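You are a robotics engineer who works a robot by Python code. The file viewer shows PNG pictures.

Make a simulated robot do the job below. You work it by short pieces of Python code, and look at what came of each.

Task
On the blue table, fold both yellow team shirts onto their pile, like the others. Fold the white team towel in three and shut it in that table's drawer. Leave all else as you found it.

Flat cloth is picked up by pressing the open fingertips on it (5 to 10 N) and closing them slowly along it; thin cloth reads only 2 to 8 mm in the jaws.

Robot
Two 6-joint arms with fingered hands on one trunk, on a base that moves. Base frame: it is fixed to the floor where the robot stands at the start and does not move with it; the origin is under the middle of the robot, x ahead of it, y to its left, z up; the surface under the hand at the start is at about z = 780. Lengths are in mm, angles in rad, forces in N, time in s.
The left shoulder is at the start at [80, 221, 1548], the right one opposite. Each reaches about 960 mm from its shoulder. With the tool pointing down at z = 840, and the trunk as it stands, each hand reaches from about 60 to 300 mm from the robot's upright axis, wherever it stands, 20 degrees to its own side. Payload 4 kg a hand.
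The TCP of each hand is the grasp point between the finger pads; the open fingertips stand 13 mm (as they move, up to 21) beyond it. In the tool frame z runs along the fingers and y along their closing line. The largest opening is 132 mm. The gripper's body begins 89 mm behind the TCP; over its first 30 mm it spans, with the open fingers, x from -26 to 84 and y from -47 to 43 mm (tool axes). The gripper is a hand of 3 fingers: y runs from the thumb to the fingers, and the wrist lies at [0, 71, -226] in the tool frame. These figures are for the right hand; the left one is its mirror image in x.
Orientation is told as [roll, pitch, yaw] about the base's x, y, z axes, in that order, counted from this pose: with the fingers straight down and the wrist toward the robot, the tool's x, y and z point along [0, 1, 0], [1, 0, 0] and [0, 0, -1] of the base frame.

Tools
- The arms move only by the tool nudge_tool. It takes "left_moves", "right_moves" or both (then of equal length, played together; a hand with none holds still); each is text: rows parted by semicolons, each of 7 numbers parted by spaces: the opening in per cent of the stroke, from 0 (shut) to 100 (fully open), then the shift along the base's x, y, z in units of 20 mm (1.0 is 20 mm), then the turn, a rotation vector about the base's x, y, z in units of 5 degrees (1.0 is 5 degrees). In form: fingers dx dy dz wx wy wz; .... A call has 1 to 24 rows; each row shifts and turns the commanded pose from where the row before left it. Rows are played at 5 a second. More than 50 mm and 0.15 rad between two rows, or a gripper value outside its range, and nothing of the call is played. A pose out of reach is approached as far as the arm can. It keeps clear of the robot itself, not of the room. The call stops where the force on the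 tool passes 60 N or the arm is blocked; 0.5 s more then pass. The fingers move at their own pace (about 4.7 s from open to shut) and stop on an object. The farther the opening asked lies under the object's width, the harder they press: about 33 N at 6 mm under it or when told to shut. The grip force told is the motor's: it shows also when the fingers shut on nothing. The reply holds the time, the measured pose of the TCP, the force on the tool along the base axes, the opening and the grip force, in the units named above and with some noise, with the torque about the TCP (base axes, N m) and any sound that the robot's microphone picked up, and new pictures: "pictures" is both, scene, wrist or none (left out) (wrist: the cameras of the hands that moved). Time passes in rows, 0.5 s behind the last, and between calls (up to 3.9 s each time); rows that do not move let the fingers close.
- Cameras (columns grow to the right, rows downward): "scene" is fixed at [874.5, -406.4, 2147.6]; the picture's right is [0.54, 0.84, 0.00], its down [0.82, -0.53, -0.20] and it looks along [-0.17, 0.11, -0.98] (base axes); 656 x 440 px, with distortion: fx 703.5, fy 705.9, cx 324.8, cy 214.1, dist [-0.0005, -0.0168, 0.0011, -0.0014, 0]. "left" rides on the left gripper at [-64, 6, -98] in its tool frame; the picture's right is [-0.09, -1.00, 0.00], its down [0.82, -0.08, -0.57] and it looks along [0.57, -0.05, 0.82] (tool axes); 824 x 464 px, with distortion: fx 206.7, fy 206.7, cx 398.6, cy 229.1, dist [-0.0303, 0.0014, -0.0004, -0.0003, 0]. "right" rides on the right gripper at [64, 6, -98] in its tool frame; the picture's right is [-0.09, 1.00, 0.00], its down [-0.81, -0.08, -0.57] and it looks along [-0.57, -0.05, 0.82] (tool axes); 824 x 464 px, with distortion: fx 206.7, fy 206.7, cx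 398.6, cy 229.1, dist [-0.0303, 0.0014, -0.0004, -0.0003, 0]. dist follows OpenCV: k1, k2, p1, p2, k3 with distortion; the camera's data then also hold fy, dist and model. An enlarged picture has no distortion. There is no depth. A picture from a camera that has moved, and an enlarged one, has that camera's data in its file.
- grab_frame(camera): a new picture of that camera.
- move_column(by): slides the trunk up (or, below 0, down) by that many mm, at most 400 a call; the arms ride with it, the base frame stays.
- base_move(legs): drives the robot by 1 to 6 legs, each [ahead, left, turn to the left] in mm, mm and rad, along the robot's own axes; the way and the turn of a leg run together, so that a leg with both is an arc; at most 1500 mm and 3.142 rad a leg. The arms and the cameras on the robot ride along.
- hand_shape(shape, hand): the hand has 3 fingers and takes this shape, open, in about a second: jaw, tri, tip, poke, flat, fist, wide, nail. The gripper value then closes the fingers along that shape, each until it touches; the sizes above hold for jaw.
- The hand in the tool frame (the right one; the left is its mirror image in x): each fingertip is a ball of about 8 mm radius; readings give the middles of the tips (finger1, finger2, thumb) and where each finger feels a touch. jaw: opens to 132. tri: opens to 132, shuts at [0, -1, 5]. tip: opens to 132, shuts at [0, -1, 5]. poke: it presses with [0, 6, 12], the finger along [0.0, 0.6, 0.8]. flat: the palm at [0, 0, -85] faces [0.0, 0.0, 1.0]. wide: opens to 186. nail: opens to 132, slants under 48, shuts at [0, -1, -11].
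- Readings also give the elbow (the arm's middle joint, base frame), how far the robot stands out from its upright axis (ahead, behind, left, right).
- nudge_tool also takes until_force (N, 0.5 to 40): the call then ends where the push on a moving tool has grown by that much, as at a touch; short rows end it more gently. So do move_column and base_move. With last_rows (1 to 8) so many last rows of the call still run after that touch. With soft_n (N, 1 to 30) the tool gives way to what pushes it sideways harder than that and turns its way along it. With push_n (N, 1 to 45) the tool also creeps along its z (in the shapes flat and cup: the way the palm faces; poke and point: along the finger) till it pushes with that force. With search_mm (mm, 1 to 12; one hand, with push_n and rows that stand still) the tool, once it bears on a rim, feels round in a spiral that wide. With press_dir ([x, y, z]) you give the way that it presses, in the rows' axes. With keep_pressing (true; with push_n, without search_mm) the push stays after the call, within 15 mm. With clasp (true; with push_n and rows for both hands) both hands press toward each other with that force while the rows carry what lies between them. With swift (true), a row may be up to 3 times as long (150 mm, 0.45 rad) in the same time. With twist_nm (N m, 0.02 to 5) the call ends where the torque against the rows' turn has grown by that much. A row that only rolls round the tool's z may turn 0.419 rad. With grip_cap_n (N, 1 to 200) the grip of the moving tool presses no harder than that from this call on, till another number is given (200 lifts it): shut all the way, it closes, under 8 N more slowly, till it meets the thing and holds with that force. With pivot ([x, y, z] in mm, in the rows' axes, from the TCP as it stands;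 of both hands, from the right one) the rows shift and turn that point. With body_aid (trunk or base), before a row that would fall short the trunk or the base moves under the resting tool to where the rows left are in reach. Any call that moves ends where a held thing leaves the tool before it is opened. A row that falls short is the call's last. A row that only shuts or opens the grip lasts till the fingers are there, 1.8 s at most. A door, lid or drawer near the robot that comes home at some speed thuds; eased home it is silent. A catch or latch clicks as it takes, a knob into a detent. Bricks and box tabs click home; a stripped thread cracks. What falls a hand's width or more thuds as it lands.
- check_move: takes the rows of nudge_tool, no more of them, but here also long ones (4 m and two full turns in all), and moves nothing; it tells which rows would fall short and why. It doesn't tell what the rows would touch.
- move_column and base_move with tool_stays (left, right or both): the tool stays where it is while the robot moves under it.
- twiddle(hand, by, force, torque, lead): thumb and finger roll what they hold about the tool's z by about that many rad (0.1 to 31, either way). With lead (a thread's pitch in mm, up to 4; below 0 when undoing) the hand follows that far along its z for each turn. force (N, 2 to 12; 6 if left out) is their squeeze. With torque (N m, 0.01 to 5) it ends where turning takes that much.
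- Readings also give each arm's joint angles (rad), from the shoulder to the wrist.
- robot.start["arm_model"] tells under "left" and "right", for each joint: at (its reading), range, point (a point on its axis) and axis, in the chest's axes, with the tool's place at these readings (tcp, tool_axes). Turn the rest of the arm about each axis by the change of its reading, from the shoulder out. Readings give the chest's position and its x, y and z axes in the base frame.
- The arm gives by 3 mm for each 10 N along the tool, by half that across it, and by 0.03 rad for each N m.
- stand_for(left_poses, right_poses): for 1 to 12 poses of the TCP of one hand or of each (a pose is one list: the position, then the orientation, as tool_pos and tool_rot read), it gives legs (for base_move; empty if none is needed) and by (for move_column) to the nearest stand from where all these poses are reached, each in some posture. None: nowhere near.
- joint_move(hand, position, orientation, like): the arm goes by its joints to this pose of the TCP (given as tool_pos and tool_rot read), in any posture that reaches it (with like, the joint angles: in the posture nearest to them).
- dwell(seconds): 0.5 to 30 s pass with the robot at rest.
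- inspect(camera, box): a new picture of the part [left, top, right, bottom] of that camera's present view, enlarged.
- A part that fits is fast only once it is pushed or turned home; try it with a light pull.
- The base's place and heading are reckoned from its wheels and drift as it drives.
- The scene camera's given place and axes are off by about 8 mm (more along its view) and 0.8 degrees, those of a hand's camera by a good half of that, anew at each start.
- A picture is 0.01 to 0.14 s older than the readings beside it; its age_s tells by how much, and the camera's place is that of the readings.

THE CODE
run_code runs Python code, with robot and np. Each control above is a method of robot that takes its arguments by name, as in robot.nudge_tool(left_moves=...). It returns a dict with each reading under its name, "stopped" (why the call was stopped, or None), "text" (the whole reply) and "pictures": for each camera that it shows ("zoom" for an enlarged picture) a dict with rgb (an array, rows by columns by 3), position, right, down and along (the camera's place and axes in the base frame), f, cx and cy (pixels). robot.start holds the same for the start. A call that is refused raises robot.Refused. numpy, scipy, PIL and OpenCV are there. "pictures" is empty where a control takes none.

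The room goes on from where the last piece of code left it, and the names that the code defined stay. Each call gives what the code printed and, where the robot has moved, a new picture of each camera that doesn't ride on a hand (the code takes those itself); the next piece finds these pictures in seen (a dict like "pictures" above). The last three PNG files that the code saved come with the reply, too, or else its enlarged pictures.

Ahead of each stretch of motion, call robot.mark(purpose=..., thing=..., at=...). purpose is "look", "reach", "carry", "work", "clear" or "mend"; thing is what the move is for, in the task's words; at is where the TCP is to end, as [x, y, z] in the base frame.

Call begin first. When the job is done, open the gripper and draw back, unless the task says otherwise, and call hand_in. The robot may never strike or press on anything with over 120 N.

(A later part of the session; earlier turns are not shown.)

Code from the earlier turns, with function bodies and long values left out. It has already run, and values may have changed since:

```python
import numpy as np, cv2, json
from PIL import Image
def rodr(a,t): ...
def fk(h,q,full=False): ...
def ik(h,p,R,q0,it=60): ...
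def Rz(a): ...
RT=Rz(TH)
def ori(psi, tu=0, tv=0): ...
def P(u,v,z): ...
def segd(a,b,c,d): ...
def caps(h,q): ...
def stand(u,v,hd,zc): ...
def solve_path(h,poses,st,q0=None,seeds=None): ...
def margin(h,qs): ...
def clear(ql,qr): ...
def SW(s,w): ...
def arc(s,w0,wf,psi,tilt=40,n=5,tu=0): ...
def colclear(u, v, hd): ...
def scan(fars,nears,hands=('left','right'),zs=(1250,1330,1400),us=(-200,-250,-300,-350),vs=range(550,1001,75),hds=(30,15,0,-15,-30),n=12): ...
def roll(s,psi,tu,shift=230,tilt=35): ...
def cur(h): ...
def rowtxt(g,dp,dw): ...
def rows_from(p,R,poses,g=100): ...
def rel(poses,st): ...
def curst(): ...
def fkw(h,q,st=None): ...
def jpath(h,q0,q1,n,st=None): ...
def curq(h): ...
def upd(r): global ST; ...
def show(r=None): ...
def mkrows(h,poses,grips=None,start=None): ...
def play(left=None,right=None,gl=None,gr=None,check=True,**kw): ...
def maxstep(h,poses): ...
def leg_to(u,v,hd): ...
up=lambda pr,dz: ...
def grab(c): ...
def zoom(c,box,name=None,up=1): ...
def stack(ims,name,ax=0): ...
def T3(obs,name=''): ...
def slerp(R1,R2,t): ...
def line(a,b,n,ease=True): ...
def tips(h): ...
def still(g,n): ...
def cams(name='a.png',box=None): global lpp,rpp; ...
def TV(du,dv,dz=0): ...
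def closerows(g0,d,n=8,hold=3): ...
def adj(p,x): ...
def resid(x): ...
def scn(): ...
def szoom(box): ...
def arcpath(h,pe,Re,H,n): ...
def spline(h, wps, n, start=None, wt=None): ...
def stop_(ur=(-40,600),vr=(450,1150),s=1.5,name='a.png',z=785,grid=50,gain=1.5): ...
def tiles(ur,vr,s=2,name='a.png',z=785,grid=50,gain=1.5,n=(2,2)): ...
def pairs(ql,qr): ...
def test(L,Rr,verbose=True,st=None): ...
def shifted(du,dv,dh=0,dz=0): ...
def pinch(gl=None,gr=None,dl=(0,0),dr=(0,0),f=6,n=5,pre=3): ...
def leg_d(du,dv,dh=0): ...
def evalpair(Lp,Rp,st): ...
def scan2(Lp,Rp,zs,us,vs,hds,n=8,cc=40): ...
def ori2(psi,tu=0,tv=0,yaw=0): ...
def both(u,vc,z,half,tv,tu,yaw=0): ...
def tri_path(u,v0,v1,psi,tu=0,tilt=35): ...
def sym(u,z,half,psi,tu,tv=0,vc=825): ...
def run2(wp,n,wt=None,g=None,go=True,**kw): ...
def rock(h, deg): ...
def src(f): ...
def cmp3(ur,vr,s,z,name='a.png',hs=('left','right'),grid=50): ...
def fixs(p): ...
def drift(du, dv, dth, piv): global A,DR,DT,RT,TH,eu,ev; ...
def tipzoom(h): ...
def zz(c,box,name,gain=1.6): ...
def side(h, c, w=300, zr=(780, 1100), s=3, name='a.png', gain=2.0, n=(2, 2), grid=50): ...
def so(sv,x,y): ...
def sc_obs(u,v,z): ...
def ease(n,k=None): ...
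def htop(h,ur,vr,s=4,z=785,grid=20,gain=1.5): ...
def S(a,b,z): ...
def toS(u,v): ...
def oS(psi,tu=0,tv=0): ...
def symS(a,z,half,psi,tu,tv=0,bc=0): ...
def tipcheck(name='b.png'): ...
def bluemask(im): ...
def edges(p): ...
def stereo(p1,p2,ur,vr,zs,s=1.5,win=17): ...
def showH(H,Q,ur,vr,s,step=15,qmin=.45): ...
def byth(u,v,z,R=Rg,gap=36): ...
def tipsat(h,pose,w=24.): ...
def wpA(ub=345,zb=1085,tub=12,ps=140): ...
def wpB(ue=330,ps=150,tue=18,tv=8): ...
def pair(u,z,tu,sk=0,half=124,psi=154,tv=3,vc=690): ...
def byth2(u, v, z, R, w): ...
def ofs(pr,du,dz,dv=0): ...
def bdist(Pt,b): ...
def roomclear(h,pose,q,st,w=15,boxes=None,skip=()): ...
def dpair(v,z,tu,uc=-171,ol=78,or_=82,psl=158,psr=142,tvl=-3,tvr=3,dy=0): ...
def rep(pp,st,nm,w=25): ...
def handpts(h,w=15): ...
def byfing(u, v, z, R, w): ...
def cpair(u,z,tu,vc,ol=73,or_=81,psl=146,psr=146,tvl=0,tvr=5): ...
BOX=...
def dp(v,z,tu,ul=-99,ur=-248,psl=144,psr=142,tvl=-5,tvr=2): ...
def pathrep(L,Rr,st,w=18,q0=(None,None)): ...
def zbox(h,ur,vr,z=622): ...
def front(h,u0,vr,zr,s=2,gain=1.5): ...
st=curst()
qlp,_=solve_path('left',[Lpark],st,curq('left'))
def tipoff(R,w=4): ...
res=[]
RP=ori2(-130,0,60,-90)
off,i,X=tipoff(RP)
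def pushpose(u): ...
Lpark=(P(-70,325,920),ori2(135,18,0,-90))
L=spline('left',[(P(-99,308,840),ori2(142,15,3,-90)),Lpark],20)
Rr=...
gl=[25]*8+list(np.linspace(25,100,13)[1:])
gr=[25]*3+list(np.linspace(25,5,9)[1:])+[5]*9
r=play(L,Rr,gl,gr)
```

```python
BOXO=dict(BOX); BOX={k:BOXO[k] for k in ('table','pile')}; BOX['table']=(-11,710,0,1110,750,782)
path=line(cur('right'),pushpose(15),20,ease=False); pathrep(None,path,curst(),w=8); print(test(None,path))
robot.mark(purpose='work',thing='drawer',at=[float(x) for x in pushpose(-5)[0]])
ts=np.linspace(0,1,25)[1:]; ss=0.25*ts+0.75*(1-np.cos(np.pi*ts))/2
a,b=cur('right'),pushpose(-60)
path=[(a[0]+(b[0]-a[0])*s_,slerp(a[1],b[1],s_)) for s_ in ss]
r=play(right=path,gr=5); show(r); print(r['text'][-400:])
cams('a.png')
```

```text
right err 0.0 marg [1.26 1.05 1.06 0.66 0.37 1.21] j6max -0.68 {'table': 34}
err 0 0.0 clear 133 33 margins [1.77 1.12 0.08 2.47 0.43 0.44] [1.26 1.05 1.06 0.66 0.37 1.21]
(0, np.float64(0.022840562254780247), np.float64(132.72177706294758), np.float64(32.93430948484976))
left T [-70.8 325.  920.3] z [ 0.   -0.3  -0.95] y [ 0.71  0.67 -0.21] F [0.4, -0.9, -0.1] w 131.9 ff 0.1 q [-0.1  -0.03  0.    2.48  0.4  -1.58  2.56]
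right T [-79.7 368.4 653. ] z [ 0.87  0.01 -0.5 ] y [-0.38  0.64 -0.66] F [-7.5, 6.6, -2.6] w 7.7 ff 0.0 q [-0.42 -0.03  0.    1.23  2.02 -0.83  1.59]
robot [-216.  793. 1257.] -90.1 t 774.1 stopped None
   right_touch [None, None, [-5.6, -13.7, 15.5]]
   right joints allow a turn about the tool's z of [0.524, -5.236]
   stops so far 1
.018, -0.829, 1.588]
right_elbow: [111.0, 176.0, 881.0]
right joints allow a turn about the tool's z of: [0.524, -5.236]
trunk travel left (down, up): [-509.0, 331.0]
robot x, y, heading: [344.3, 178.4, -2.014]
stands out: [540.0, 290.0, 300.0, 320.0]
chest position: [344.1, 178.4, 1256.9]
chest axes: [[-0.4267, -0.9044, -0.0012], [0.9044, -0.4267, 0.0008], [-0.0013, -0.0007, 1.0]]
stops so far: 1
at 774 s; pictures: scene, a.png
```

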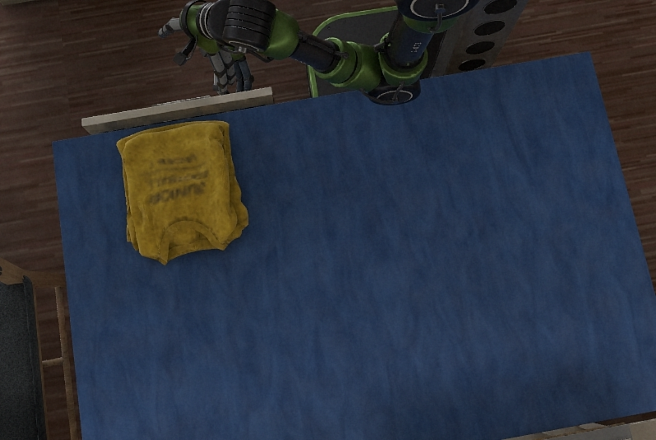

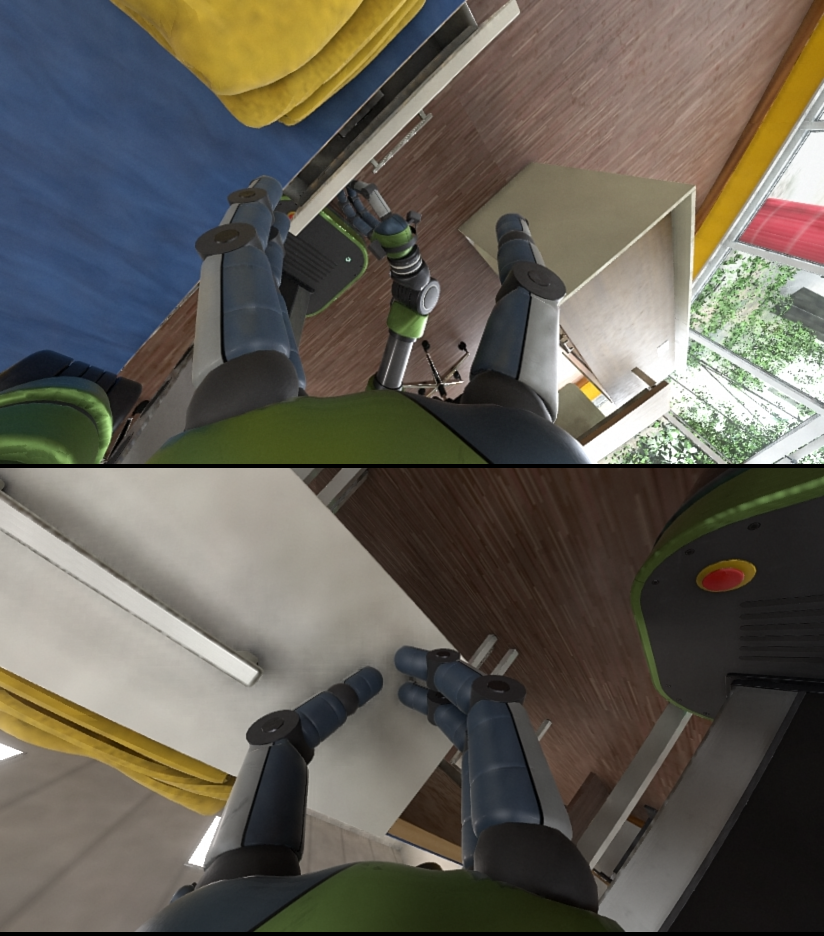

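```python
rows='; '.join([rowtxt(5,TV(4.5,0,0),[0,0,0])]*20)
print(robot.check_move(right_moves=rows)['text'][:100])
r=upd(robot.nudge_tool(right_moves=rows,until_force=14)); show(r); print(r['text'][-200:])
cams('a.png')
```

```text
every row is in reach
right fingertips at the last pose, as now bent (base frame): [[367.0, -306.0, 
left T [-69.8 325.5 920.4] z [ 0.   -0.3  -0.95] y [ 0.71  0.68 -0.21] F [0.7, -0.4, 0.9] w 131.9 ff 0.0 q [-0.1  -0.03  0.    2.48  0.4  -1.58  2.56]
right T [-20.7 368.  653. ] z [ 0.87  0.   -0.5 ] y [-0.38  0.64 -0.66] F [-7.8, 5.3, -2.2] w 6.5 ff 0.1 q [-0.57  0.04  0.    1.14  2.16 -0.71  1.47]
robot [-216.  793. 1257.] -89.9 t 777.9 stopped stopped in row 17 (right hand): the force on the tool changed by as much as was asked; the commanded pose now lies on the row's line, as far along as the tool got
   right_touch [None, None, [-5.3, -15.1, 15.3]]
   right joints allow a turn about the tool's z of [0.524, -5.236]
   heard click
   stops so far 1
   stopped in row 17 (right hand) the force on the tool changed by as much as was asked; the commanded pose now lies on the row's line, as far along as the tool got
9, 1.0]]
heard: click
stops so far: 1
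stopped in row 17 (right hand): the force on the tool changed by as much as was asked; the commanded pose now lies on the row's line, as far along as the tool got
at 778 s; pictures: scene, a.png
```

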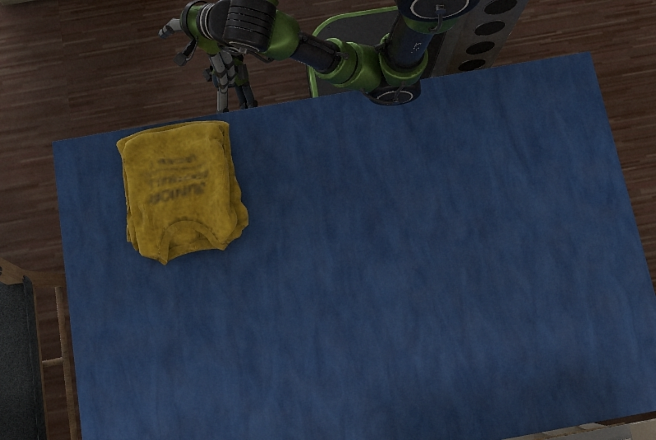

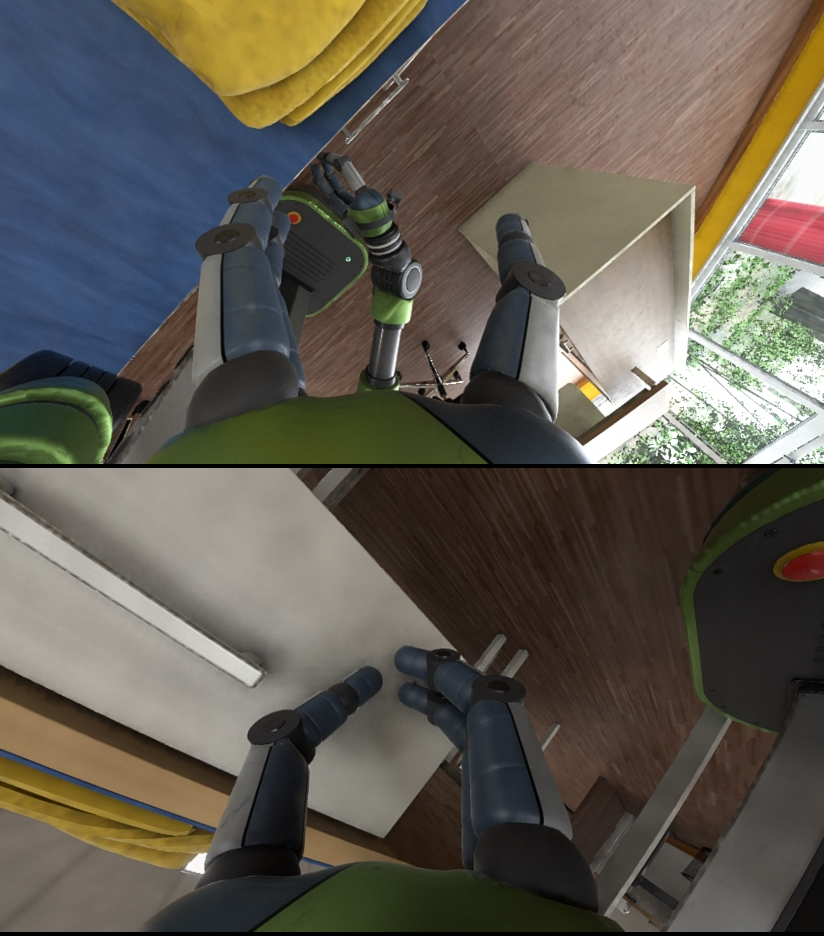

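```python
end=(P(-215,350,720),ori2(-130,5,45,-90))
robot.mark(purpose='clear',thing='drawer',at=[float(x) for x in end[0]])
path=spline('right',[(cur('right')[0]+TV(-60,0,5),RP),end],12)
pathrep(None,path,curst(),w=40); print(test(None,path))
r=play(right=path,gr=[5,5,5]+list(np.linspace(5,100,10)[1:])); show(r); print(r.get('heard'))
cams('a.png')
ps=zz('scene',[60,60,300,290],'c.png',1.7)
pl=zz('left',[250,0,500,220],'b.png',1.4)
```

```text
right err 0.4 marg [1.34 0.97 0.84 0.74 0.95 0.96] j6max -0.74 {'table': 45}
err 0 0.4 clear 141 36 margins [1.77 1.12 0.08 2.47 0.43 0.44] [1.34 0.97 0.84 0.74 0.95 0.96]
(0, np.float64(0.3531020702857427), np.float64(140.78414927277234), np.float64(36.303954688717454))
left T [-70.1 324.9 920.2] z [ 0.   -0.3  -0.95] y [ 0.71  0.67 -0.21] F [0.4, -0.7, 0.2] w 131.9 ff 0.1 q [-0.1  -0.03  0.    2.48  0.4  -1.58  2.56]
right T [-211.2  348.9  720.9] z [ 0.71 -0.05 -0.7 ] y [-0.55  0.59 -0.59] F [0.6, -1.2, -3.0] w 131.0 ff 0.1 q [-0.08 -0.18  0.    1.74  1.4  -1.05  2.05]
robot [-216.  793. 1257.] -90.1 t 781.0 stopped None
   right joints allow a turn about the tool's z of [0.524, -1.571]
   stops so far 1
None
at 781 s; pictures: scene, a.png, c.png, b.png
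```

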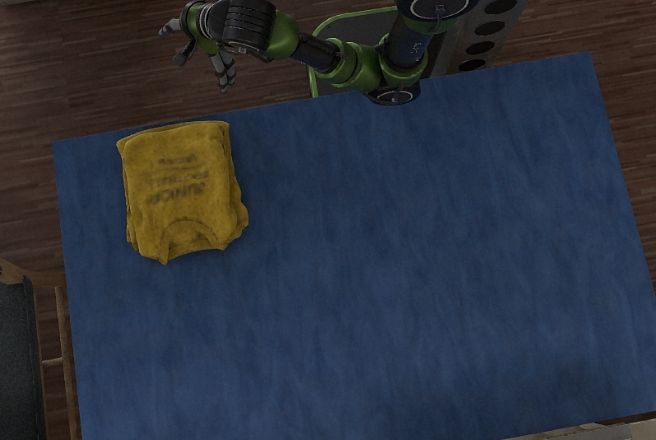

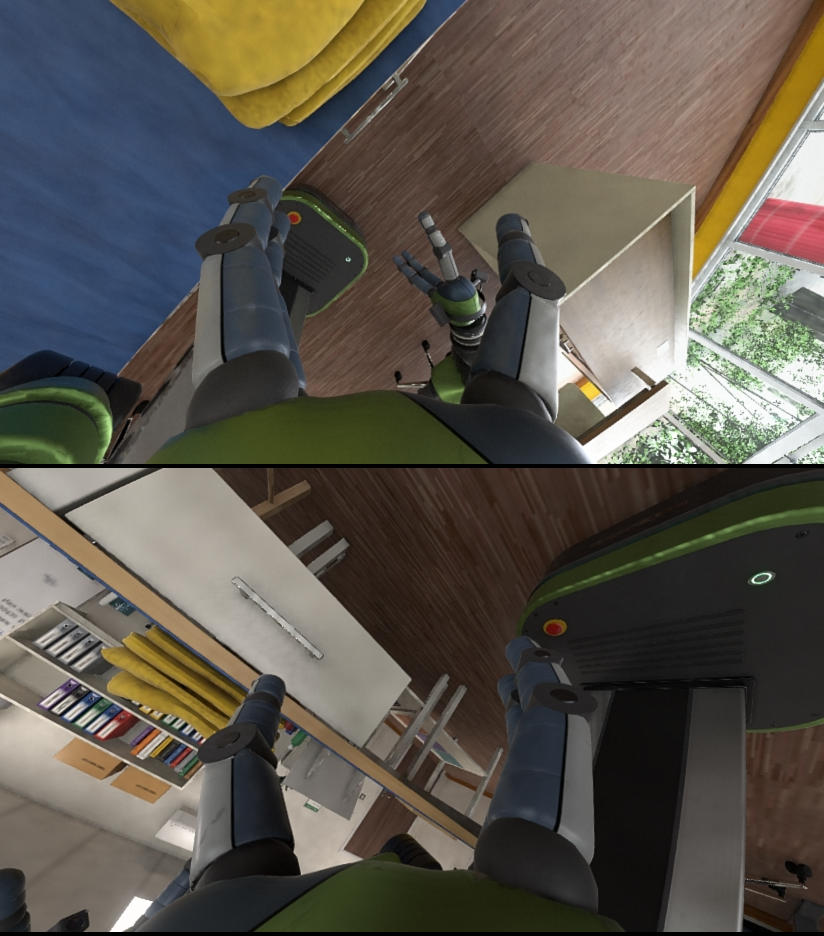

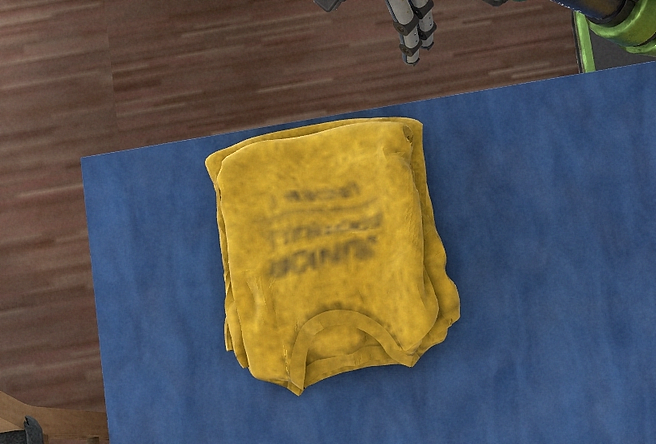

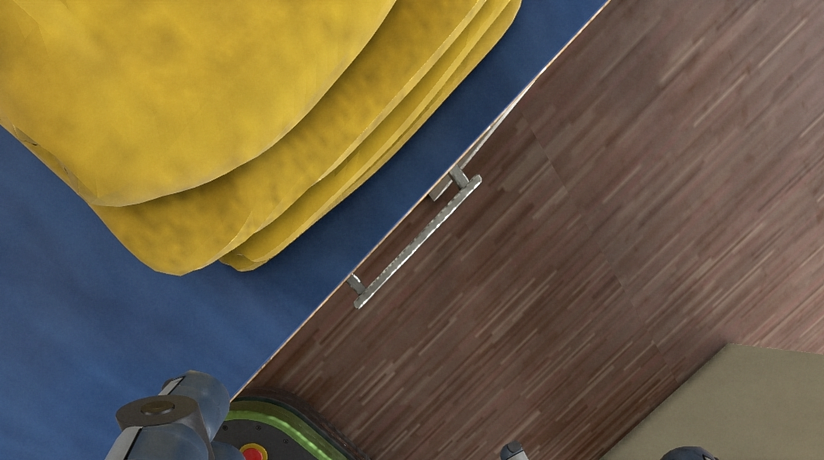

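```python
Image.fromarray(front('right',0,(-30,520),(560,920),s=2,gain=1.4)).save('b.png')
a=htop('left',(-80,40),(0,480),s=2,z=748,grid=20,gain=1.2); Image.fromarray(a).save('a.png')
```

```text
at 781 s; pictures: b.png, a.png
```

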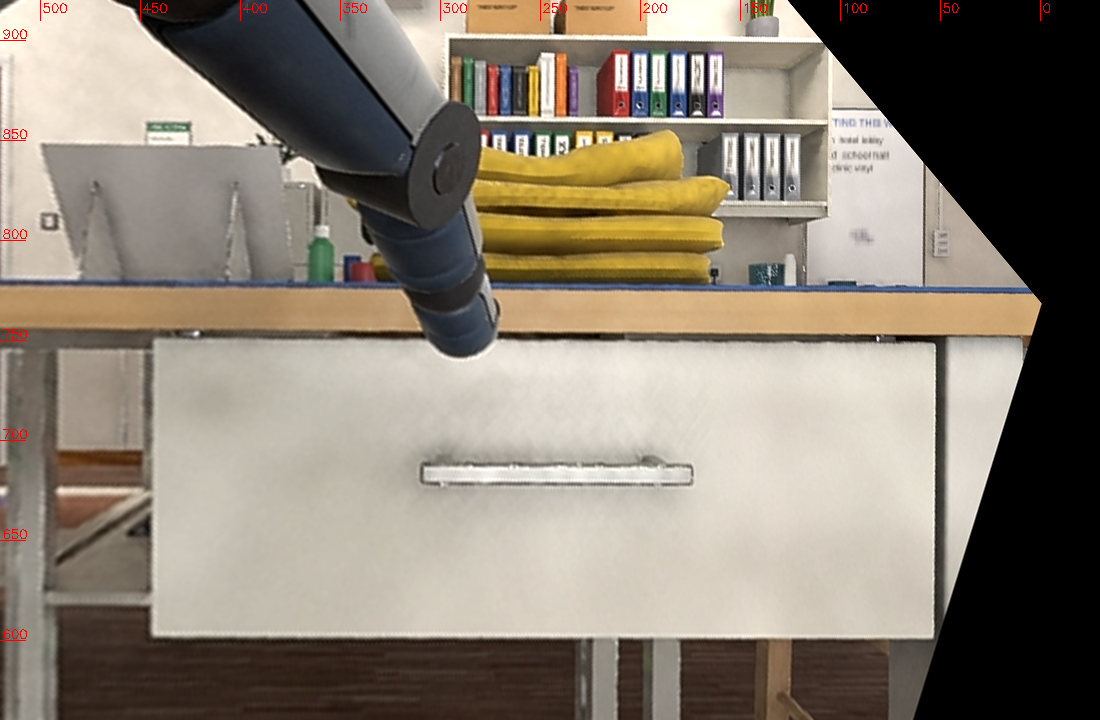

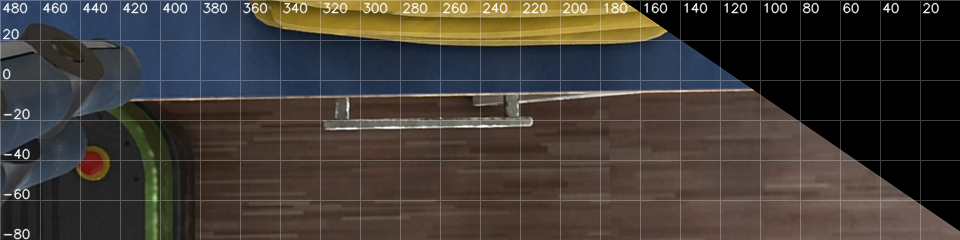

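Request:
hand_in()

```text
Handed in.
```

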